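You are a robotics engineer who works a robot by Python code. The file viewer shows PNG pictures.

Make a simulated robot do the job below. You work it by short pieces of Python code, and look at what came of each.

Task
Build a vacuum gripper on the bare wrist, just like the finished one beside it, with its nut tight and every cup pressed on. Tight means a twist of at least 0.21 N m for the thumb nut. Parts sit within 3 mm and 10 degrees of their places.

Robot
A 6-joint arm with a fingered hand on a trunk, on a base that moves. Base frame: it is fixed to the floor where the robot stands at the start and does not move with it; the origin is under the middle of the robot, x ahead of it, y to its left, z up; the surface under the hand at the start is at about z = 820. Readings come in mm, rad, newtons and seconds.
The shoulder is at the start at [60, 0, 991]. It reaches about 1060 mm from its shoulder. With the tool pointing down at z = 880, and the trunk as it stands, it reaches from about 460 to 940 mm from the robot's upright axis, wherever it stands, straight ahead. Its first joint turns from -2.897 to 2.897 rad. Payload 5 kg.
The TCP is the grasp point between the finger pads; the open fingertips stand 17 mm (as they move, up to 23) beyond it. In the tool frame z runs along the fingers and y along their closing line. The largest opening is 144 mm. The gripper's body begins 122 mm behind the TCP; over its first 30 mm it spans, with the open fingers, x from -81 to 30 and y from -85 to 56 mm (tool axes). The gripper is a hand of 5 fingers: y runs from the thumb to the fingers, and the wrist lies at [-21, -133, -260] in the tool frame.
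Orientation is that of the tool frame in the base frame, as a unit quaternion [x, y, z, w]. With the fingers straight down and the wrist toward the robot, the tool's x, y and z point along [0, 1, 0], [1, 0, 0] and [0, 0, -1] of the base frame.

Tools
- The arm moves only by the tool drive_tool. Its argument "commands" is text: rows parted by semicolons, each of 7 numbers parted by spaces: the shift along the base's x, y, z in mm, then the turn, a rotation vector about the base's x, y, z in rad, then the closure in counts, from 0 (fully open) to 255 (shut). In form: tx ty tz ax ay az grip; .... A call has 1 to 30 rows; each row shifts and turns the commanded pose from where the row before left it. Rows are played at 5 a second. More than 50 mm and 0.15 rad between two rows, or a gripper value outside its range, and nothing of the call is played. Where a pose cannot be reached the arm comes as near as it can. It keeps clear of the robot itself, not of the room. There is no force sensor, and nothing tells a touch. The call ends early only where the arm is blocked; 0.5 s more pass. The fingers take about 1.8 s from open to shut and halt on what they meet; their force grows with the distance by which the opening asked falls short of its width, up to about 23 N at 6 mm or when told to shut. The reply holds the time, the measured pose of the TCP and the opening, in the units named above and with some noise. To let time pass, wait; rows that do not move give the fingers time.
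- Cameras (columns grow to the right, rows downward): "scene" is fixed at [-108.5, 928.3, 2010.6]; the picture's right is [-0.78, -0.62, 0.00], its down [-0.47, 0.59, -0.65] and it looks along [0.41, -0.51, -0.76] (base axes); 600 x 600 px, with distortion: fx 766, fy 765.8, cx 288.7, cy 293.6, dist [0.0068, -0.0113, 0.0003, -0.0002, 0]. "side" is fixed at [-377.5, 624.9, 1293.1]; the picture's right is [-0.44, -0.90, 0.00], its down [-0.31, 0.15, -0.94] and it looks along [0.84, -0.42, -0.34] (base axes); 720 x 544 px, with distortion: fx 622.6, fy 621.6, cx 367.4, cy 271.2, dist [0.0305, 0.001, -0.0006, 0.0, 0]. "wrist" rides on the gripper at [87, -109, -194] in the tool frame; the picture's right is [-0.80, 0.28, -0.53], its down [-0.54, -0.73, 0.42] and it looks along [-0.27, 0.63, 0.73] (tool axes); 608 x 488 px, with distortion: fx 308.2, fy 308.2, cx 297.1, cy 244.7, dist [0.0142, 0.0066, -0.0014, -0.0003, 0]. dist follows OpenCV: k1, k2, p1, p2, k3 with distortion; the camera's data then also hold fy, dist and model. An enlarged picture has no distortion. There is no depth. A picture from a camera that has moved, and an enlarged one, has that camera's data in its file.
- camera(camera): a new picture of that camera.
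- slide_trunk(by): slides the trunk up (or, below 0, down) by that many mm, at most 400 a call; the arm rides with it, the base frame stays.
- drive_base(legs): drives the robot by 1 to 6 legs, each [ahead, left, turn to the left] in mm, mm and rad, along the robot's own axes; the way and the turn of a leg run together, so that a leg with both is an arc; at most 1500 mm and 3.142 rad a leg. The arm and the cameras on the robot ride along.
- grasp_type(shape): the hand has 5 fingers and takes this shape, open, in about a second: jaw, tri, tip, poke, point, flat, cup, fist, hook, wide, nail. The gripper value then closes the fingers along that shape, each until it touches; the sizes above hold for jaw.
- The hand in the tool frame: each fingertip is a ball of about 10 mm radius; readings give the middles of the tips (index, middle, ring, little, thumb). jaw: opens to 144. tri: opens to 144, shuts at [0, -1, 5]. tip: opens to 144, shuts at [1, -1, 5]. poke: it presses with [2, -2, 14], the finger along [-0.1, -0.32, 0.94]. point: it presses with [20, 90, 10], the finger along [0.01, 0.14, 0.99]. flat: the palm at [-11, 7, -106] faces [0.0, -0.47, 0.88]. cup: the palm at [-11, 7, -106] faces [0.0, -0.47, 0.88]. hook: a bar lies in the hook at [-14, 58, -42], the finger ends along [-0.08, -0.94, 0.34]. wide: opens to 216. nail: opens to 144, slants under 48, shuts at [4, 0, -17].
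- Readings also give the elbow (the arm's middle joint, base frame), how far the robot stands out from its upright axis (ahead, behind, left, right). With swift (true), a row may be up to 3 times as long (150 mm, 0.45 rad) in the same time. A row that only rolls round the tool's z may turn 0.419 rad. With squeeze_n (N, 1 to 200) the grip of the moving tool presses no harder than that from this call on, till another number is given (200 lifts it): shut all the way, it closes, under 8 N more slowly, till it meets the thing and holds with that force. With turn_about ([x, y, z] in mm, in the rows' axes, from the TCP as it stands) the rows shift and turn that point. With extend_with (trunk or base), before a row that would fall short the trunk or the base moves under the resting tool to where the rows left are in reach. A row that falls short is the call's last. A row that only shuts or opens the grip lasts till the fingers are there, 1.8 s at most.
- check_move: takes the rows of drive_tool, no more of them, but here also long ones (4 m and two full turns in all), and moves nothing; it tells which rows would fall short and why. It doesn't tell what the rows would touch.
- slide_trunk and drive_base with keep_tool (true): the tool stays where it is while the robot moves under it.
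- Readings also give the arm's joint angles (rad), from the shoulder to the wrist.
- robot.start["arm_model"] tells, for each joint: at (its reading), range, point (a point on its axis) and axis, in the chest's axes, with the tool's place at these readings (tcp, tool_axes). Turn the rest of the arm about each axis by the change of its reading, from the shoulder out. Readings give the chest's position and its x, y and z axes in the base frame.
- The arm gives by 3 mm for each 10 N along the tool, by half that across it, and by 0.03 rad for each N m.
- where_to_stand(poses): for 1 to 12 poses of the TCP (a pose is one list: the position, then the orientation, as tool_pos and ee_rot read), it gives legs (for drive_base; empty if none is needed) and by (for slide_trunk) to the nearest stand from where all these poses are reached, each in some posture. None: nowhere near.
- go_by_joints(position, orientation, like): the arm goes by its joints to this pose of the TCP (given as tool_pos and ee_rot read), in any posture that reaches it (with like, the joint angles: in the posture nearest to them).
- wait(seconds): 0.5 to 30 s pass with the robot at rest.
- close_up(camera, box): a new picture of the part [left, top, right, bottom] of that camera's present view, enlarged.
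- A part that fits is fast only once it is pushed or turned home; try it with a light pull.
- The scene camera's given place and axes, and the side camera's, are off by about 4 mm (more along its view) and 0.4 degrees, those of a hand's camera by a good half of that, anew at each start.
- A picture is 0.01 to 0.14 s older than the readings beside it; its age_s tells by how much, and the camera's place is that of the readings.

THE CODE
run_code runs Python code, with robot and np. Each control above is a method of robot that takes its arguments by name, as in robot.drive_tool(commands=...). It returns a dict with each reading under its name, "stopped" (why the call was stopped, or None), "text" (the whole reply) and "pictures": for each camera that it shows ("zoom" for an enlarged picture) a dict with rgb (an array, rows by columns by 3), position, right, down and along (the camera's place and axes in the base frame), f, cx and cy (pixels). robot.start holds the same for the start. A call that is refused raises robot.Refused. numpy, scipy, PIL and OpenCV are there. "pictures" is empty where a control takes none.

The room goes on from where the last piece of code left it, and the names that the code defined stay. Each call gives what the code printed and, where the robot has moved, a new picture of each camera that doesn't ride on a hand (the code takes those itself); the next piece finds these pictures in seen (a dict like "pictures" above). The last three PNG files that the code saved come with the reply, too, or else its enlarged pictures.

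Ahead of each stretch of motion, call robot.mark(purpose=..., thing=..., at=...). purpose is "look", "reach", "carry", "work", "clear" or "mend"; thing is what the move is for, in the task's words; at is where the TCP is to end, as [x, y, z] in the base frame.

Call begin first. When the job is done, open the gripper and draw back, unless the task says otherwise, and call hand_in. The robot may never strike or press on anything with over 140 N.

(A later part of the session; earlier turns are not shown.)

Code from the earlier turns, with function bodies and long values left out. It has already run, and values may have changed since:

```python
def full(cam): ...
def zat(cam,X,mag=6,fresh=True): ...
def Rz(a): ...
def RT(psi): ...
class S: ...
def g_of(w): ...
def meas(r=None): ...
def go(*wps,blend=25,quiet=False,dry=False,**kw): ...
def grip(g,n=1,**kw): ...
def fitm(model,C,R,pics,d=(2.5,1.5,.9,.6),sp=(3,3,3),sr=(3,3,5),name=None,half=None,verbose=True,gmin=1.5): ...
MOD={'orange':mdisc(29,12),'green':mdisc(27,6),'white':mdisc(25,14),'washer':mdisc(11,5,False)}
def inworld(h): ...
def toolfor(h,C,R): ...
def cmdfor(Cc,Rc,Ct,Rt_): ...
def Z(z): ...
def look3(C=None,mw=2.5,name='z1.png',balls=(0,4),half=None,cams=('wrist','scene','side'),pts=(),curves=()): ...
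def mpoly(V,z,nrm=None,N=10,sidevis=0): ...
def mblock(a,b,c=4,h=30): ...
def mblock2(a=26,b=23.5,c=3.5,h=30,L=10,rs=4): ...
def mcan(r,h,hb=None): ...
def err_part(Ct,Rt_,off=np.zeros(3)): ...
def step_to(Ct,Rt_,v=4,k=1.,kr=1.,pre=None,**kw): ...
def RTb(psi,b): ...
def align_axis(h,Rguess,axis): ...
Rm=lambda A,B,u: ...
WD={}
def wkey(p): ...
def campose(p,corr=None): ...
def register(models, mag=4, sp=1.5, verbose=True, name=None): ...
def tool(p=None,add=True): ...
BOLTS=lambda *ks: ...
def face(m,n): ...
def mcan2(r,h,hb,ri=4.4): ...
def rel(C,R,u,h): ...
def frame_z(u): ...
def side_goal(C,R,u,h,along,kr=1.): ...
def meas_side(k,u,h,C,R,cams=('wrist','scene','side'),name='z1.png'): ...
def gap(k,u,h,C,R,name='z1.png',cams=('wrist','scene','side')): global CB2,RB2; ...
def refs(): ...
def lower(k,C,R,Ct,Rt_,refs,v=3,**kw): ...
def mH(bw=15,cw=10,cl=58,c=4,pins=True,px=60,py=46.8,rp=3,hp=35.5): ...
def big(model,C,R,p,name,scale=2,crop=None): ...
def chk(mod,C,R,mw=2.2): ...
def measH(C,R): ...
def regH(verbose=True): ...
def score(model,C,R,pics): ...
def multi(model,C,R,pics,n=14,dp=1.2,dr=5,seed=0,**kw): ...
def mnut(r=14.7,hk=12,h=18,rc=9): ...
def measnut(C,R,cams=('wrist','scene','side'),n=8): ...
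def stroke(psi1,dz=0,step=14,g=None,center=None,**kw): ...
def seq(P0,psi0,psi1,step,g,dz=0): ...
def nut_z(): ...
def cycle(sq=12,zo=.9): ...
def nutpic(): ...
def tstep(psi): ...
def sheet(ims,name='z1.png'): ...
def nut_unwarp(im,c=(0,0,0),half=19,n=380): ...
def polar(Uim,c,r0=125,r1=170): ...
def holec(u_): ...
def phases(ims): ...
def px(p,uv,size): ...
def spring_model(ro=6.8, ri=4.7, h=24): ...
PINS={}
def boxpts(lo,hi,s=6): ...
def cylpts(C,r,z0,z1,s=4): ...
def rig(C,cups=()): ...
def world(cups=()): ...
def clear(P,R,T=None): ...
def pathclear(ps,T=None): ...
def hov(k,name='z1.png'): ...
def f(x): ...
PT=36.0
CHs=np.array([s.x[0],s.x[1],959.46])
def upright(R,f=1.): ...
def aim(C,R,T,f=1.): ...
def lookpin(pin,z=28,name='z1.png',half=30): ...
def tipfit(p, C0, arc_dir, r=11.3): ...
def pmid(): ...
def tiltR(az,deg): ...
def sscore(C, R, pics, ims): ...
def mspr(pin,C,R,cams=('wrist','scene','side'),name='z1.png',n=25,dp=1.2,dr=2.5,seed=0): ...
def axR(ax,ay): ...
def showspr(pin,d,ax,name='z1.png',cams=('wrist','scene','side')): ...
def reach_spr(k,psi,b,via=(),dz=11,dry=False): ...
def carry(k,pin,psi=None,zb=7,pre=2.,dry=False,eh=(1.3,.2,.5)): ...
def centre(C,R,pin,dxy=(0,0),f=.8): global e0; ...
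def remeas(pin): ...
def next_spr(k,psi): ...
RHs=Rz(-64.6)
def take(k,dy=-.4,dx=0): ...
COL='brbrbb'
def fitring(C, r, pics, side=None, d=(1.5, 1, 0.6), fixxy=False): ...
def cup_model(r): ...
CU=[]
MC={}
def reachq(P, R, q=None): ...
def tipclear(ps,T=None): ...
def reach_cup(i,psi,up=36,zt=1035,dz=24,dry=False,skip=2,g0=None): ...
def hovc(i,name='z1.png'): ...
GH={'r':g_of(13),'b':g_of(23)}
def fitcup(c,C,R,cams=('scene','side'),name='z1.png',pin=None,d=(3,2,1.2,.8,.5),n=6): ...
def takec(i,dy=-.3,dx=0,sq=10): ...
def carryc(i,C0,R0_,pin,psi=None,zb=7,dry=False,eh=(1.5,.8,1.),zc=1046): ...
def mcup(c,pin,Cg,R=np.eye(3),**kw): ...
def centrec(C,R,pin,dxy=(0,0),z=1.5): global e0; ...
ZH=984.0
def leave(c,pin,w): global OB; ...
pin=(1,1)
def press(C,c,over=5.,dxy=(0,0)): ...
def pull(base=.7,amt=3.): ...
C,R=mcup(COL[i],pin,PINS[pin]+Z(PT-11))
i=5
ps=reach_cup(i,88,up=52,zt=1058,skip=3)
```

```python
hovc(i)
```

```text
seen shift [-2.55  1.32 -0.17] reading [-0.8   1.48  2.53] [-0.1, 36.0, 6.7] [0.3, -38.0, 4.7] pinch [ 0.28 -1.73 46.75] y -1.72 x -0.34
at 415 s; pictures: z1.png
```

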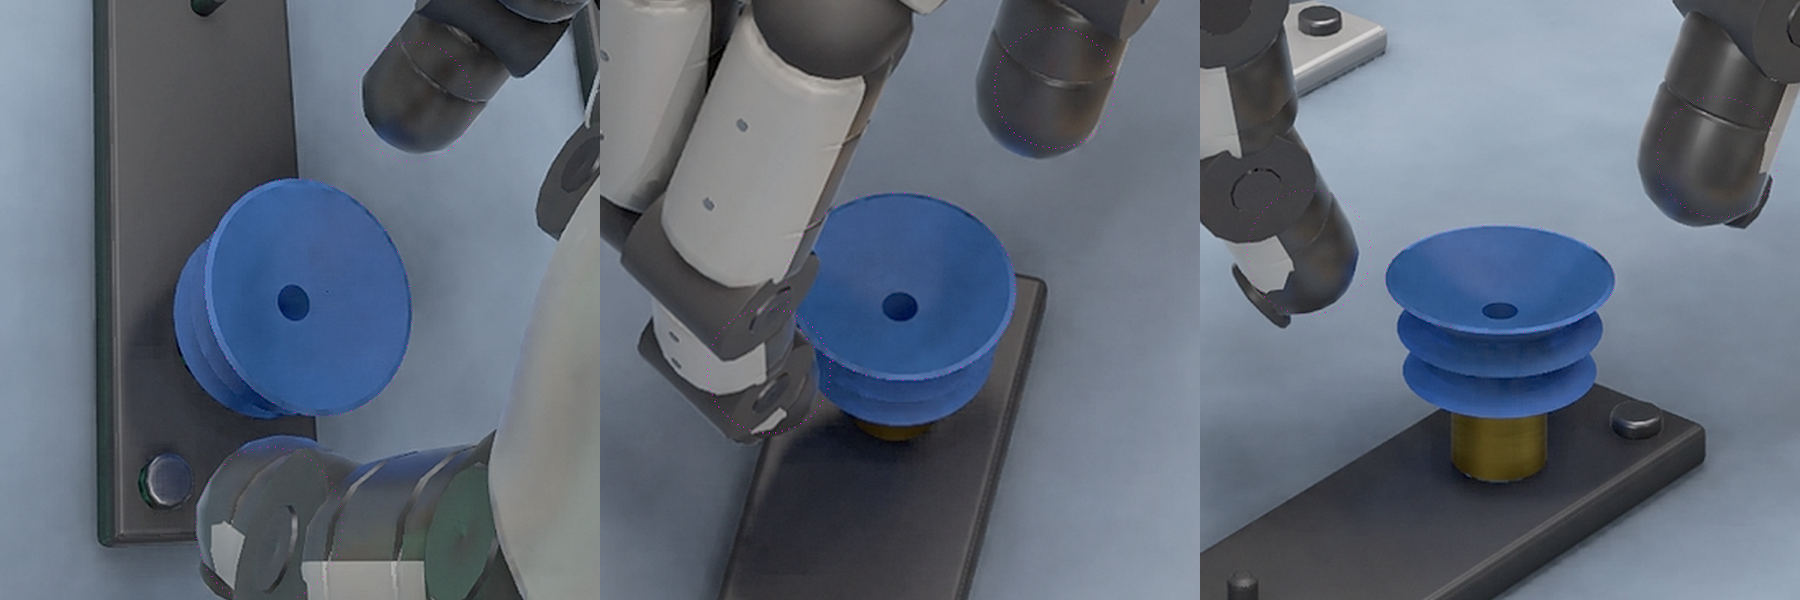

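```python
HG=21.8;takec(i,dy=-1.9)
```

```text
[ -0.35  -0.17 -24.95]
t 419.0 pos [356.7 247.6 850.8] err [ 1.35  0.65 -1.33] roterr(deg) [-0.11  0.12  0.05] w 31.6 stopped None
[0.6, 23.6, 5.3] [0.7, -24.1, 2.9]
at 419 s; pictures: scene, side
```

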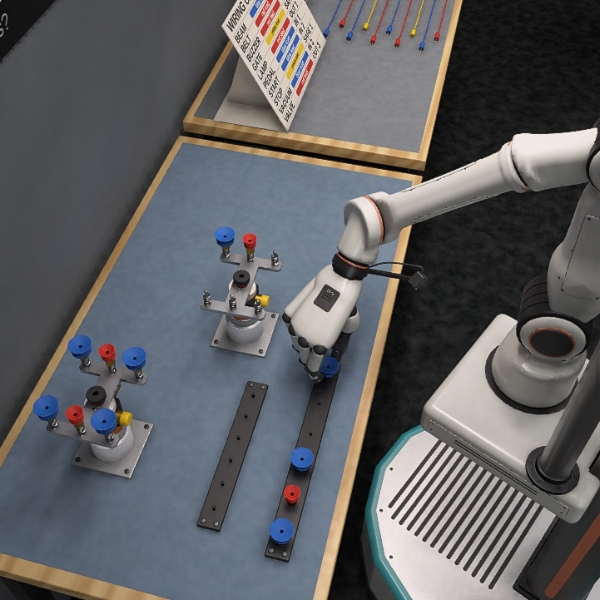

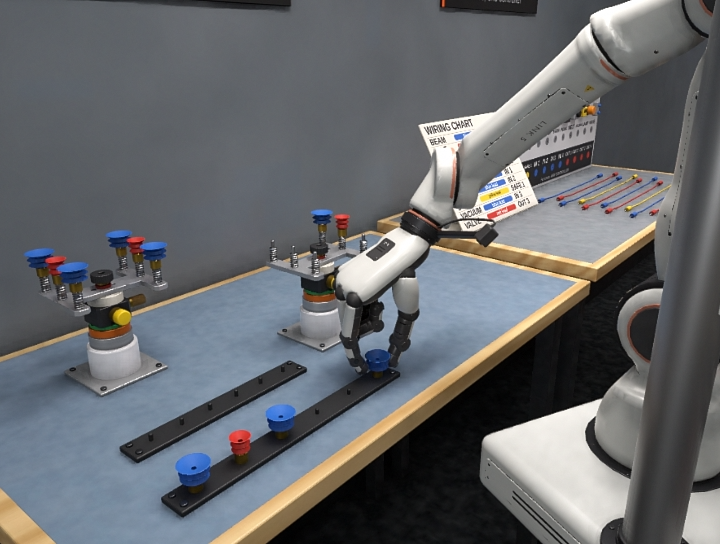

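```python
C,R=fitcup(COL[i],CU[i],np.eye(3));print(C-CU[i],meas()[0]-C)
```

```text
1248 [355.61 246.98 829.  ] [-3.36  1.57 57.18]
  1248 [355.61 246.99 829.  ] [-3.37  1.54 57.18]
  1248 [355.61 247.01 829.  ] [-3.37  1.51 57.18]
[ 0.51 -0.45  1.23] [ 1.09  0.62 21.8 ]
at 419 s; pictures: z1.png
```

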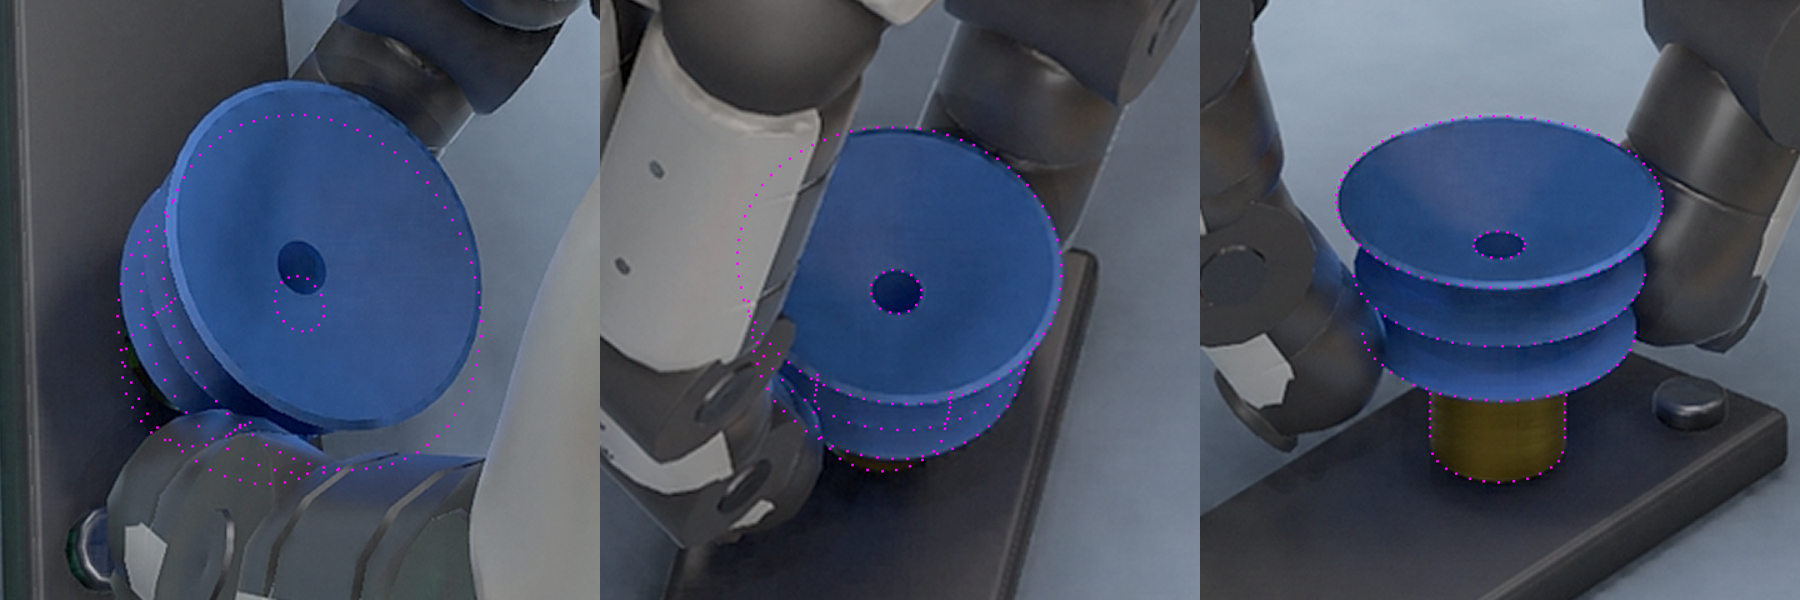

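```python
pin=(1,-1);Cg=carryc(i,C,R,pin,psi=78,zc=1045,eh=(1.6,.6,.5),dry=True)
```

```text
{'n': 12, 'err': 0.0, 'jump': np.float64(0.12), 'margin': np.float64(0.17), 'q': array([-0.08,  0.09,  0.  ,  1.72,  0.27,  1.48, -1.89])}
clear 16.0 cup clear 41.5
at 419 s; pictures: none, as the robot has not moved
```

```python
Cg=carryc(i,C,R,pin,psi=78,zc=1045,eh=(1.6,.6,.5));print(S.last['fingertips'][0],S.last['fingertips'][4])
```

```text
{'n': 12, 'err': 0.0, 'jump': np.float64(0.12), 'margin': np.float64(0.17), 'q': array([-0.08,  0.09,  0.  ,  1.72,  0.27,  1.48, -1.89])}
clear 16.0 cup clear 41.5
t 421.9 pos [ 532.   184.2 1024.4] err [ 1.37 -0.14  0.74] roterr(deg) [-0.08  0.09 -0.06] w 30.8 stopped None
[1.1, 23.8, 5.2] [-0.3, -25.2, 3.8]
at 422 s; pictures: scene, side
```

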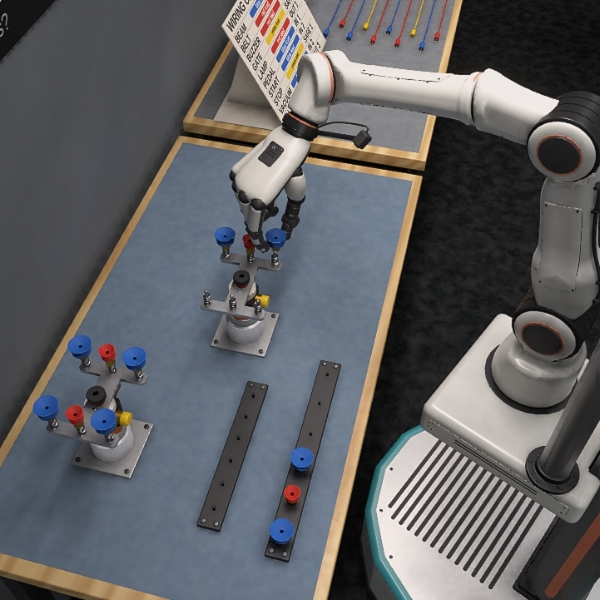

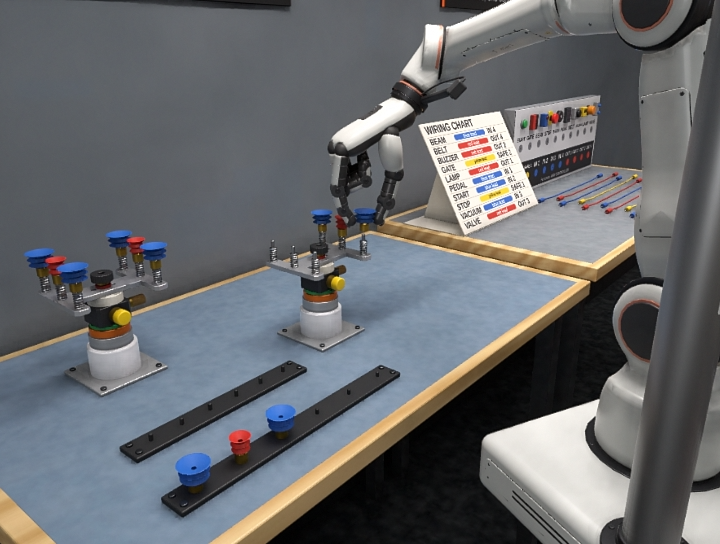

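```python
C,R=mcup(COL[i],pin,Cg)
```

```text
1441 [ 528.28  184.02 1002.08] [-0.57 -1.11 57.29]
  1440 [ 528.27  184.02 1002.08] [-0.55 -1.11 57.29]
  1440 [ 528.27  184.02 1002.08] [-0.55 -1.1  57.29]
bottom - pin top [-1.61 -1.31  6.62] axis [-0.57 -1.11] hand err [ 1.37 -0.14  0.74]
at 422 s; pictures: z1.png
```

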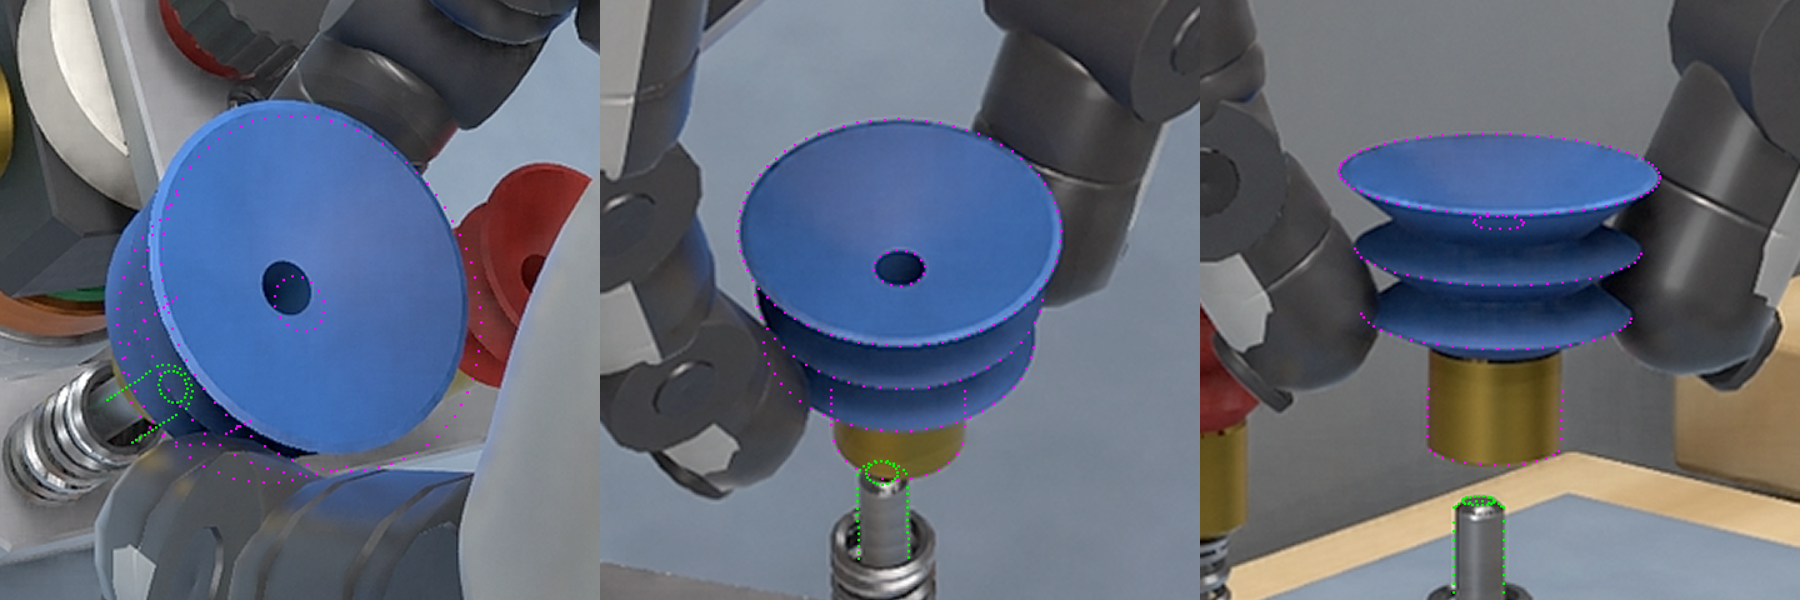

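```python
centrec(C,R,pin,(-.1,-.2),z=1.)
```

```text
[ 1.73  1.52 -5.66]
t 423.5 pos [ 533.   186.8 1019.4] err [0.64 0.94 1.39] roterr(deg) [-0.07 -0.02 -0.02] w 30.7 stopped None
at 424 s; pictures: scene, side
```

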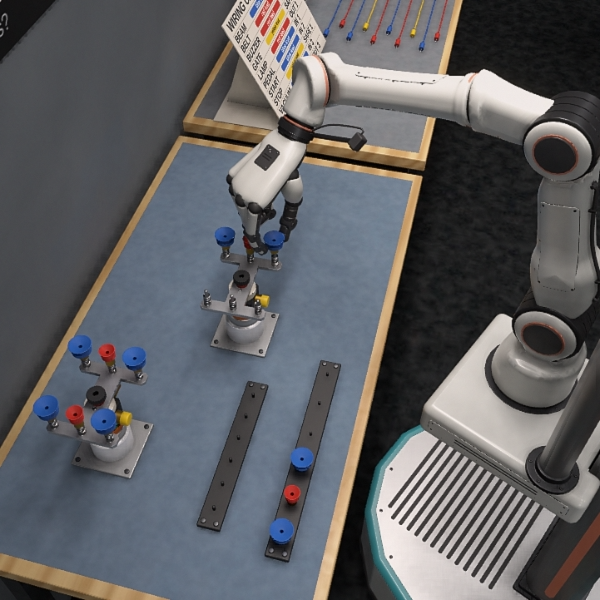

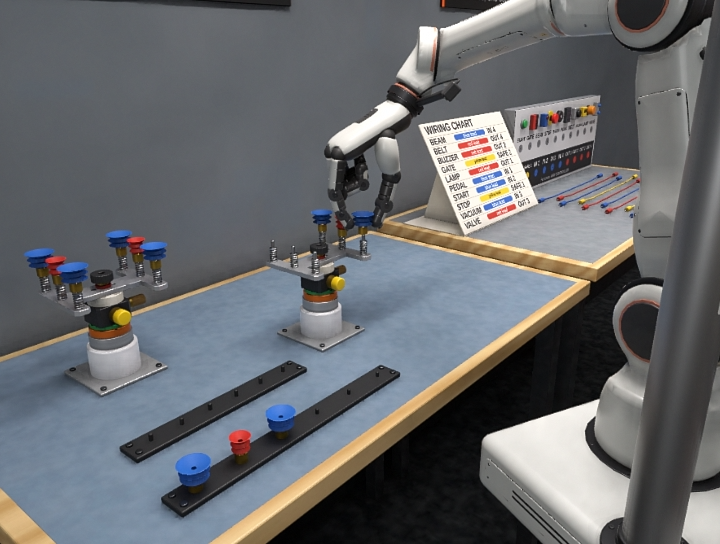

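```python
C,R=mcup(COL[i],pin,PINS[pin]+Z(PT+1.5))
```

```text
1442 [530.52 185.93 996.48] [-0.08  0.12 57.3 ]
  1442 [530.52 185.92 996.48] [-0.07  0.13 57.3 ]
  1442 [530.51 185.91 996.48] [-0.06  0.16 57.3 ]
bottom - pin top [0.62 0.6  1.02] axis [-0.08  0.12] hand err [0.64 0.94 1.39]
at 424 s; pictures: z1.png
```

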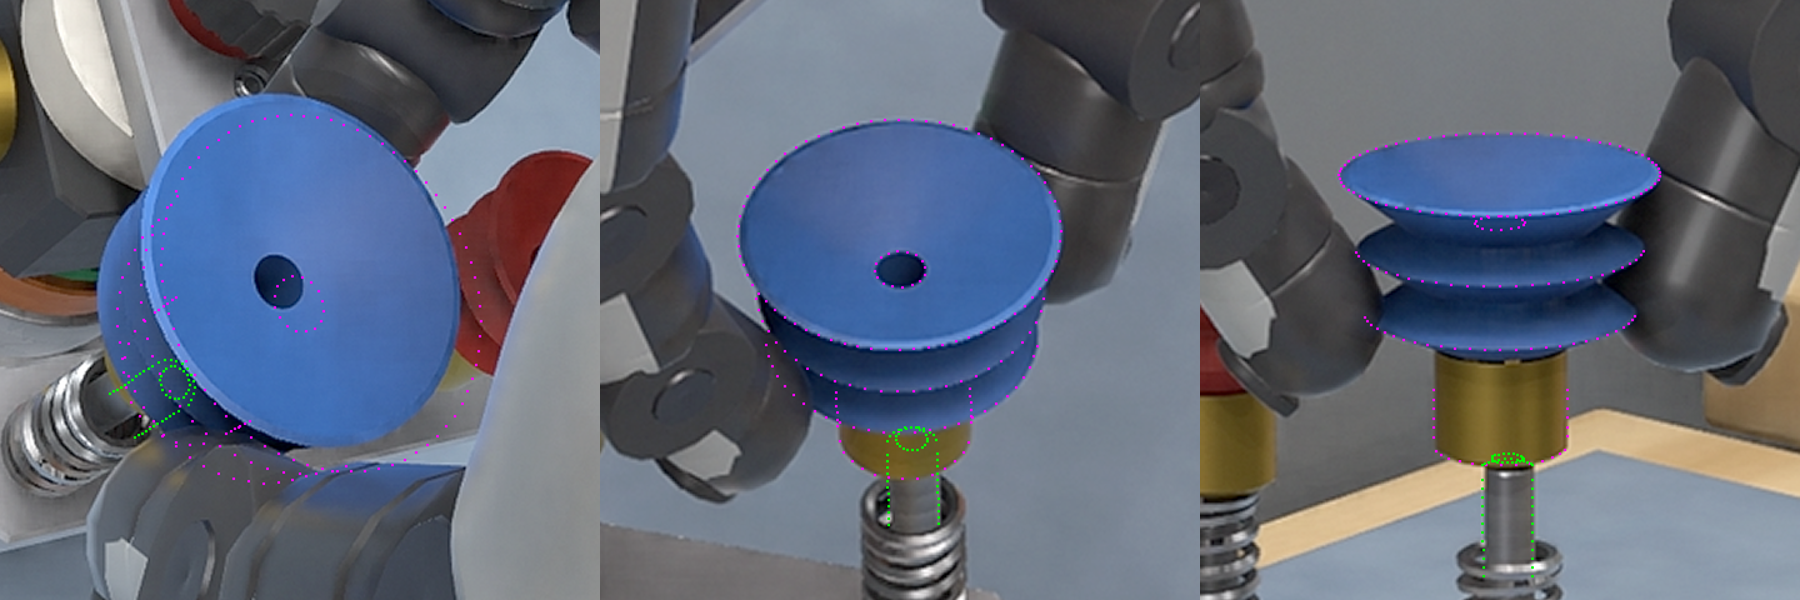

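```python
press(C,'b',5.,(-.7,-.7))
```

```text
t 425.4 pos [ 532.4  182.6 1001.1] err [ 0.74 -2.56  0.57] roterr(deg) [-0.16  0.22 -0.01] w 26.4 stopped None
[1.2, 19.7, 4.9] [0.2, -20.9, 2.6]
at 425 s; pictures: scene, side
```

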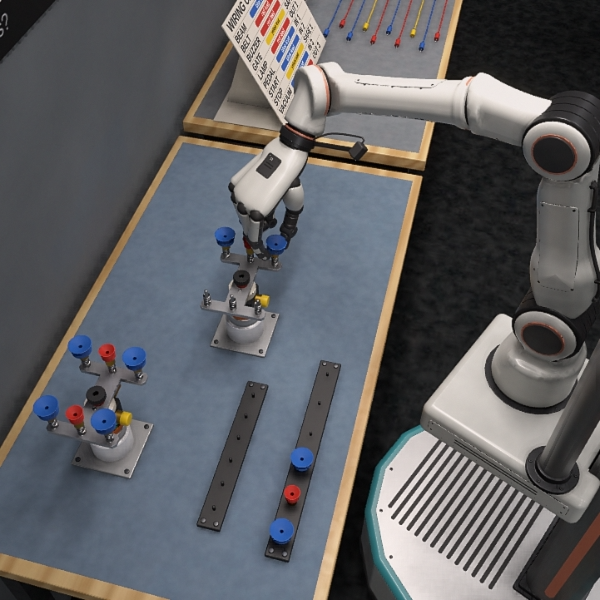

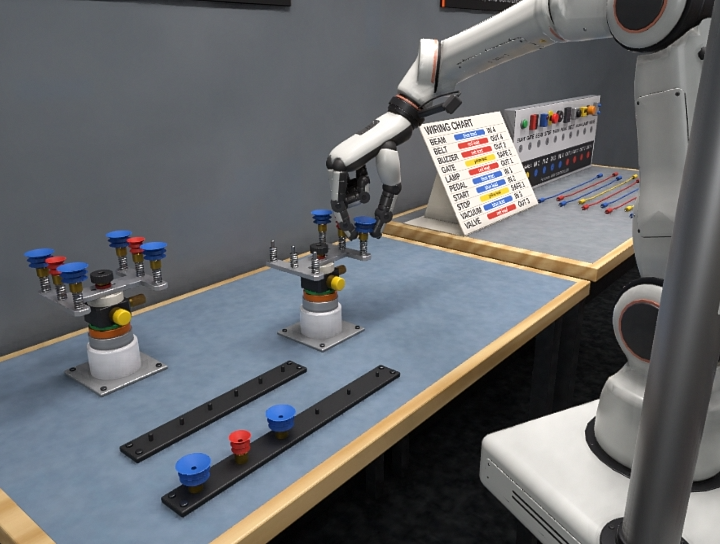

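```python
C,R=mcup(COL[i],pin,PINS[pin]+Z(PT-11));print('above home',C[2]-ZH)
```

```text
1481 [530.12 185.42 986.69] [-5.53 -2.39 56.98]
  1480 [530.12 185.43 986.69] [-5.52 -2.41 56.98]
  1480 [530.13 185.43 986.68] [-5.53 -2.4  56.98]
bottom - pin top [ 0.22  0.09 -8.77] axis [-5.53 -2.39] hand err [ 0.74 -2.56  0.57]
above home 2.6872283279883504
at 425 s; pictures: z1.png
```

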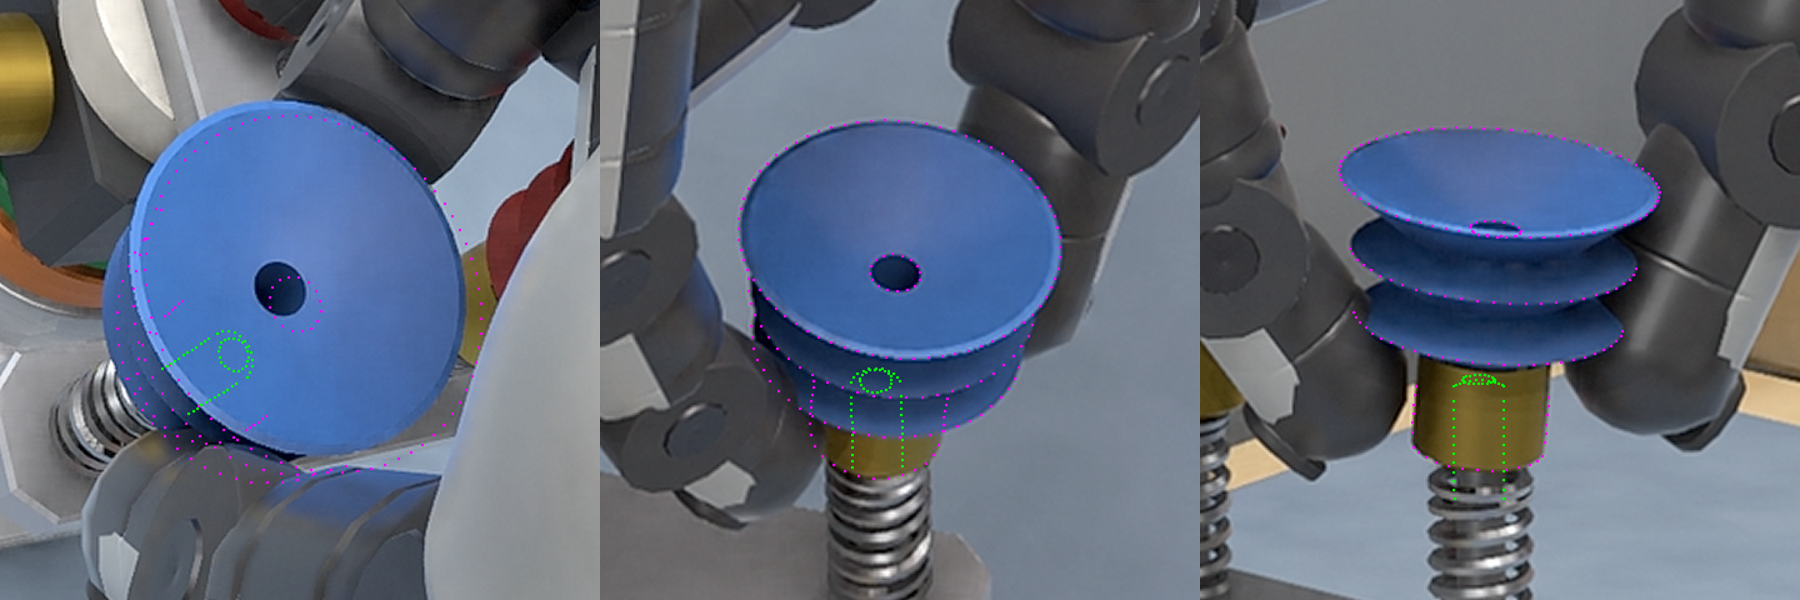

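```python
T=np.array([S.P[0]-1.9,S.P[1]+.3,S.P[2]+13.5])
robot.mark(purpose='mend',thing='blue cup',at=[float(v) for v in T])
grip(g_of(48),1,quiet=True)
Rv=RT(78);go((T,Rv,None,7))
```

```text
t 428.0 pos [ 530.4  185.3 1015.1] err [ 0.64 -0.16  1.07] roterr(deg) [0.14 0.22 0.07] w 46.7 stopped None
at 428 s; pictures: scene, side
```

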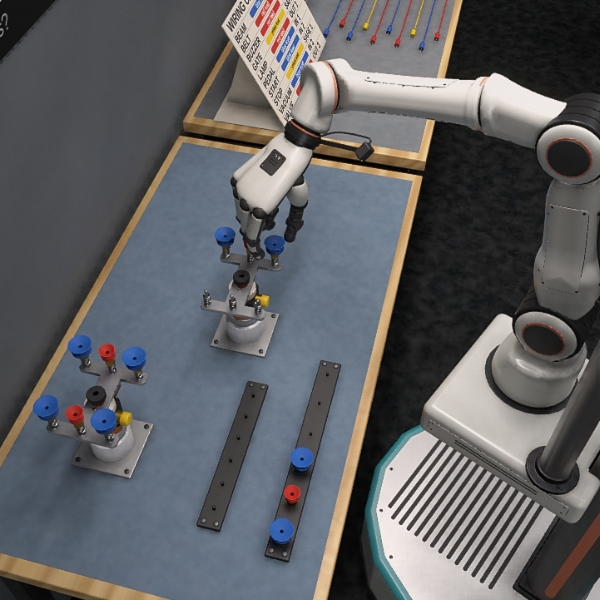

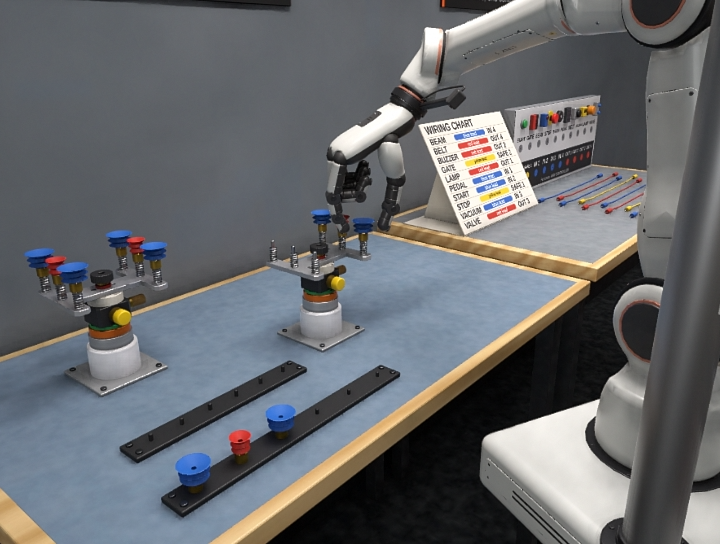

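```python
C,R=mcup(COL[i],pin,PINS[pin]+Z(PT-9));print('above home',C[2]-ZH)
def hovp(c,C,R,pin,name='z2.png'):
    p0=full('wrist');WD.pop(wkey(p0),None);m=MOD[c]
    pw=zat('wrist',C+Z(22),4,fresh=False)
    C2,R2=fitm(m[:3],C,R,[pw],sr=(.1,.1,.01),sp=(3,3,1.5),d=(4,3,2,1.2,.8,.5),verbose=False)
    WD[wkey(p0)]=C-C2
    d=pmid()-np.array([*PINS[pin][:2],C[2]]);print('seen shift',C2-C,'reading',meas()[0]-S.P,'pinch - pin',d,'y %.2f x %.2f'%(d@S.R[:,1],d@S.R[:,0]))
    look3(C+Z(22),3,name,half=50)
hovp('b',C,R,pin)
```

```text
1476 [529.74 185.51 985.17] [-0.06 -0.11 57.3 ]
  1476 [529.74 185.52 985.17] [-0.06 -0.12 57.3 ]
  1476 [529.73 185.52 985.17] [-0.06 -0.14 57.3 ]
bottom - pin top [ -0.16   0.18 -10.29] axis [-0.06 -0.11] hand err [ 0.64 -0.16  1.07]
above home 1.169449361633383
seen shift [-0.77  1.68  0.23] reading [ 0.64 -0.16  1.07] pinch - pin [ 0.62 -1.64 25.63] y -1.47 x -0.95
at 428 s; pictures: z1.png, z2.png
```

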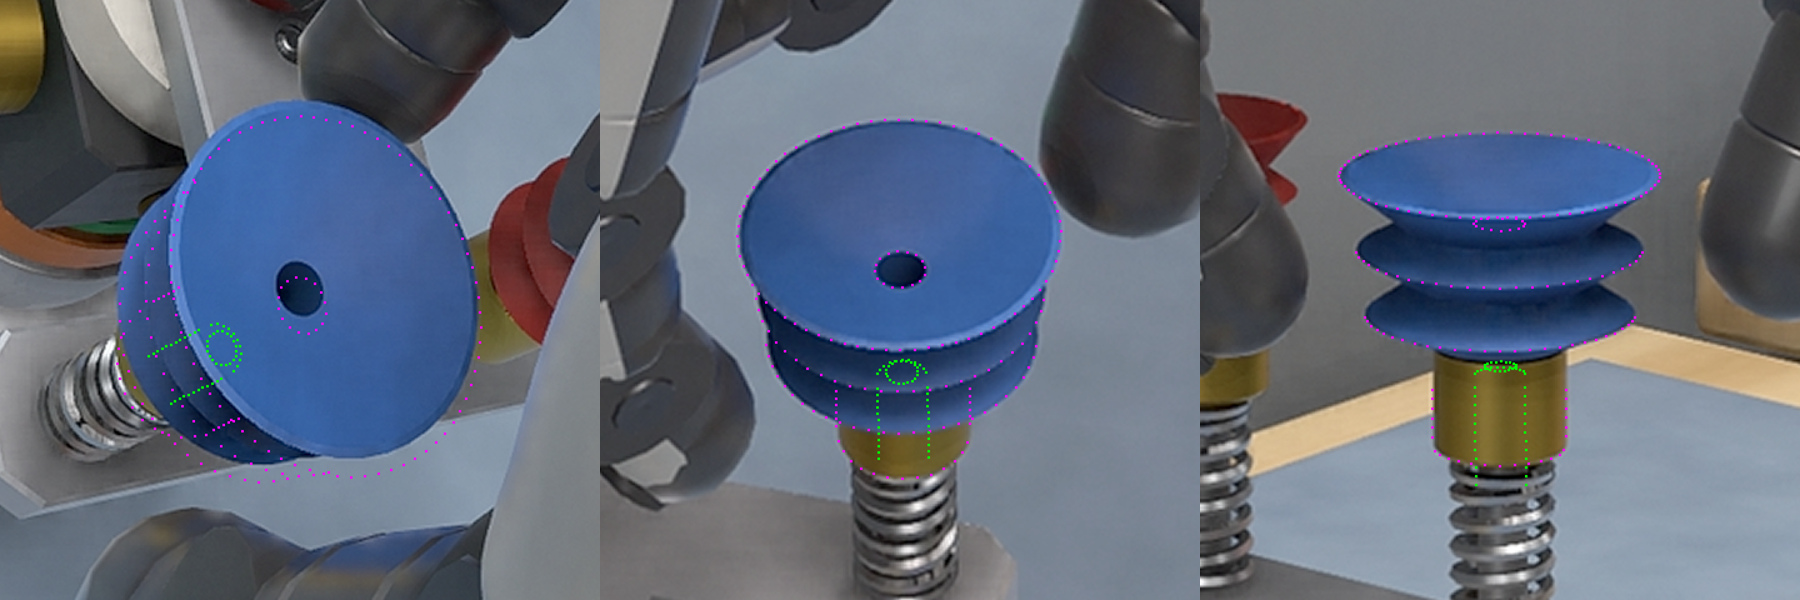

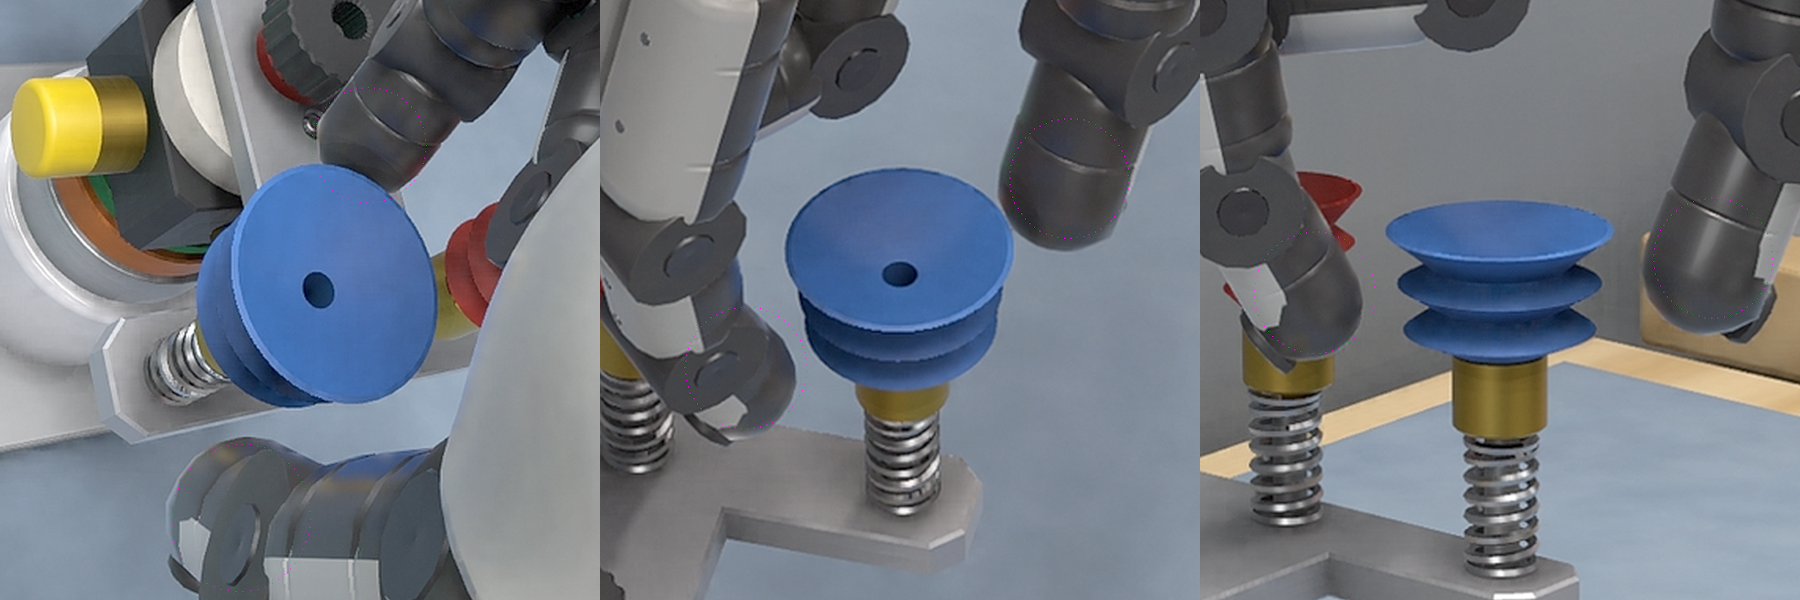

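```python
go((S.P+np.array([-.5,.5,-2.2]),None,None,5),quiet=True)
grip(GH['b'],3,squeeze_n=12);print(S.last['fingertips'][0],S.last['fingertips'][4])
robot.mark(purpose='work',thing='blue cup',at=[float(v) for v in S.P-Z(1.2)])
go((S.P-Z(6.5),None,None,2.5));print(S.last['fingertips'][0],S.last['fingertips'][4])
```

```text
t 430.4 pos [ 530.4  185.1 1012.5] err [ 1.14 -0.86  0.67] roterr(deg) [0.15 0.33 0.07] w 30.4 stopped None
[0.5, 24.2, 4.6] [-0.8, -24.9, 3.9]
t 431.3 pos [ 529.9  185.8 1009.2] err [ 0.64 -0.16  3.87] roterr(deg) [0.26 0.32 0.07] w 31.3 stopped None
[0.5, 24.2, 4.6] [-0.8, -24.9, 3.9]
at 431 s; pictures: scene, side
```

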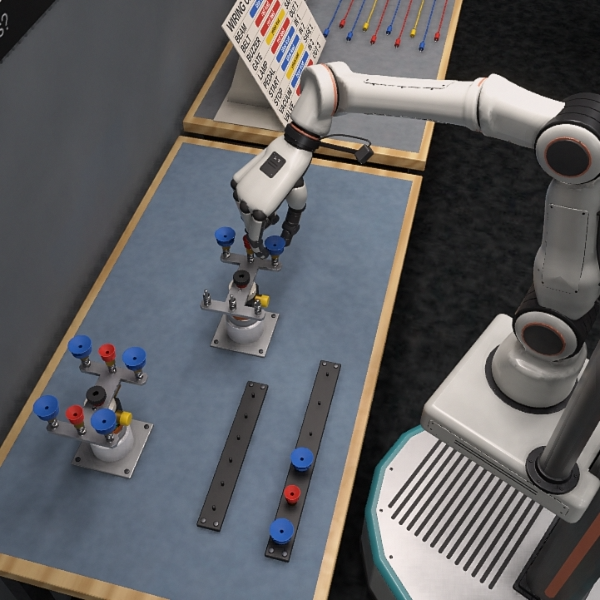

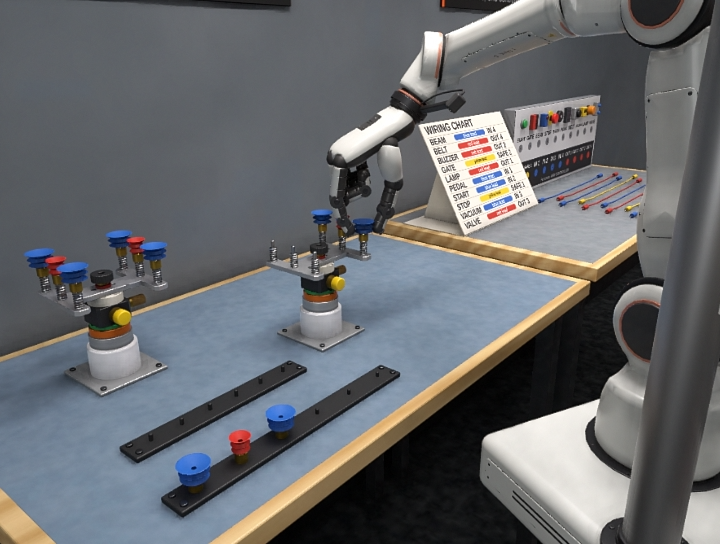

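```python
C,R=mcup(COL[i],pin,PINS[pin]+Z(PT-11));print('above home',C[2]-ZH)
```

```text
1455 [529.65 185.18 983.92] [-0.12 -0.09 57.3 ]
  1455 [529.64 185.17 983.92] [-0.11 -0.07 57.3 ]
  1455 [529.63 185.17 983.92] [-0.1  -0.07 57.3 ]
bottom - pin top [ -0.25  -0.14 -11.54] axis [-0.12 -0.09] hand err [ 0.64 -0.16  3.87]
above home -0.07687266841321616
at 431 s; pictures: z1.png
```

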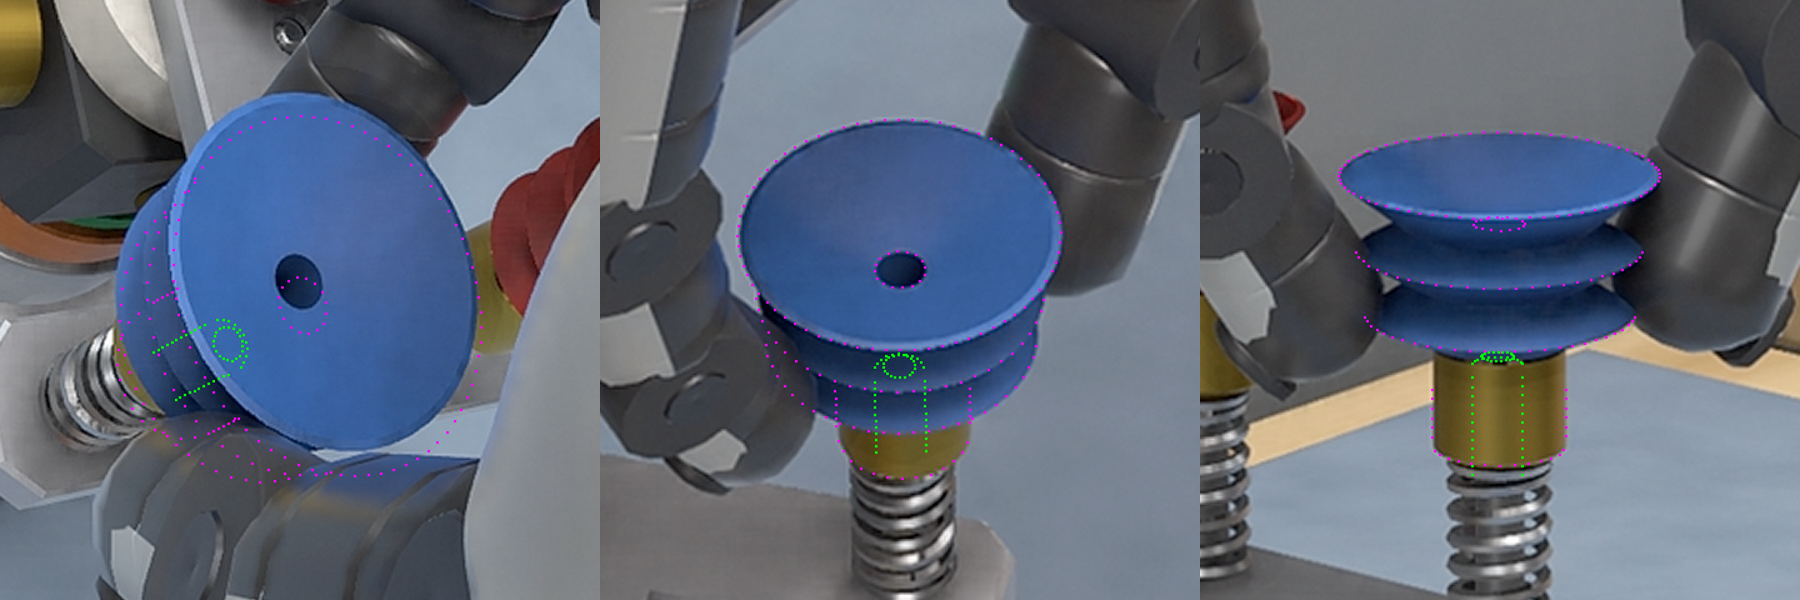

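```python
pull(0.7,3.5)
```

```text
t 432.5 pos [ 530.5  185.5 1017.1] err [ 1.24 -0.46  5.1 ] roterr(deg) [-0.01 -0.11 -0.05] w 31.1 stopped None
[0.5, 24.2, 4.6] [1.3, -25.1, 3.5]
at 433 s; pictures: scene, side
```

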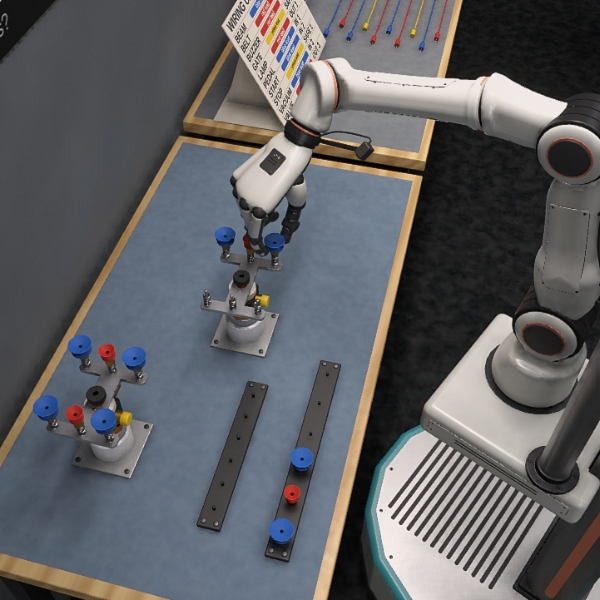

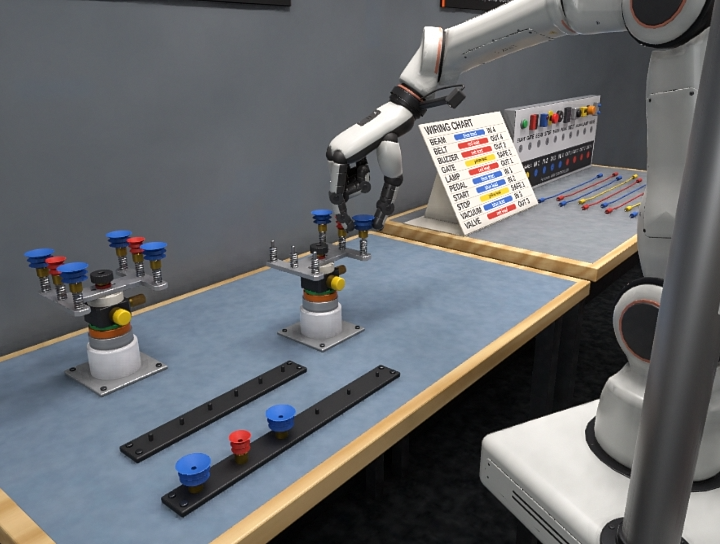

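```python
C,R=mcup(COL[i],pin,PINS[pin]+Z(PT-11));print('above home',C[2]-ZH)
Hm=[m for m in MOD['H'] if 'cyl' not in m and np.abs(m['P'][:,2]).max()<12];print(len(Hm),len(MOD['H']))
Cm=np.mean(list(MC.values()),0)-Z(24.5)
pics=[zat(c,Cm,4) for c in('scene','side')]
C2,R2=fitm(Hm,Cm,Rz(-65.7),pics,d=(2,1.2,.8,.5),sp=(1,1,2),sr=(.2,.2,.5),name='z2.png')
pics=[zat(c,CHs,4) for c in('scene','side')]
C3,R3=fitm(Hm,CHs,RHs,pics,d=(2,1.2,.8,.5),sp=(1,1,2),sr=(.2,.2,.5))
print('model cup over plate',Cm[2]+24.5-C2[2],'mine',C[2]-C3[2])
```

```text
1019 [534.02 180.58 984.59] [-0.75  0.81 57.29]
  1019 [534.04 180.57 984.58] [-0.78  0.82 57.29]
  849 [533.43 181.04 979.92] [ 4.77 -3.55 56.99]
bottom - pin top [  4.12  -4.75 -10.87] axis [-0.75  0.81] hand err [ 1.24 -0.46  5.1 ]
above home 0.5871902250586345
43 55
fit [559.14 594.6  960.11] yaw -65.74 axis [ 0.06  0.06 57.3 ] moved [-1.05  0.14 -0.28 -0.06  0.06 -0.04] [(264, 0.27), (284, 0.21)]
fit [545.51 259.47 959.48] yaw -64.94 axis [-0.07  0.1  57.3 ] moved [-1.11 -0.22  0.02 -0.1  -0.07 -0.34] [(286, 0.24), (288, 0.21)]
model cup over plate 24.78418451881123 mine 25.111703357959755
at 433 s; pictures: z1.png, z2.png
```

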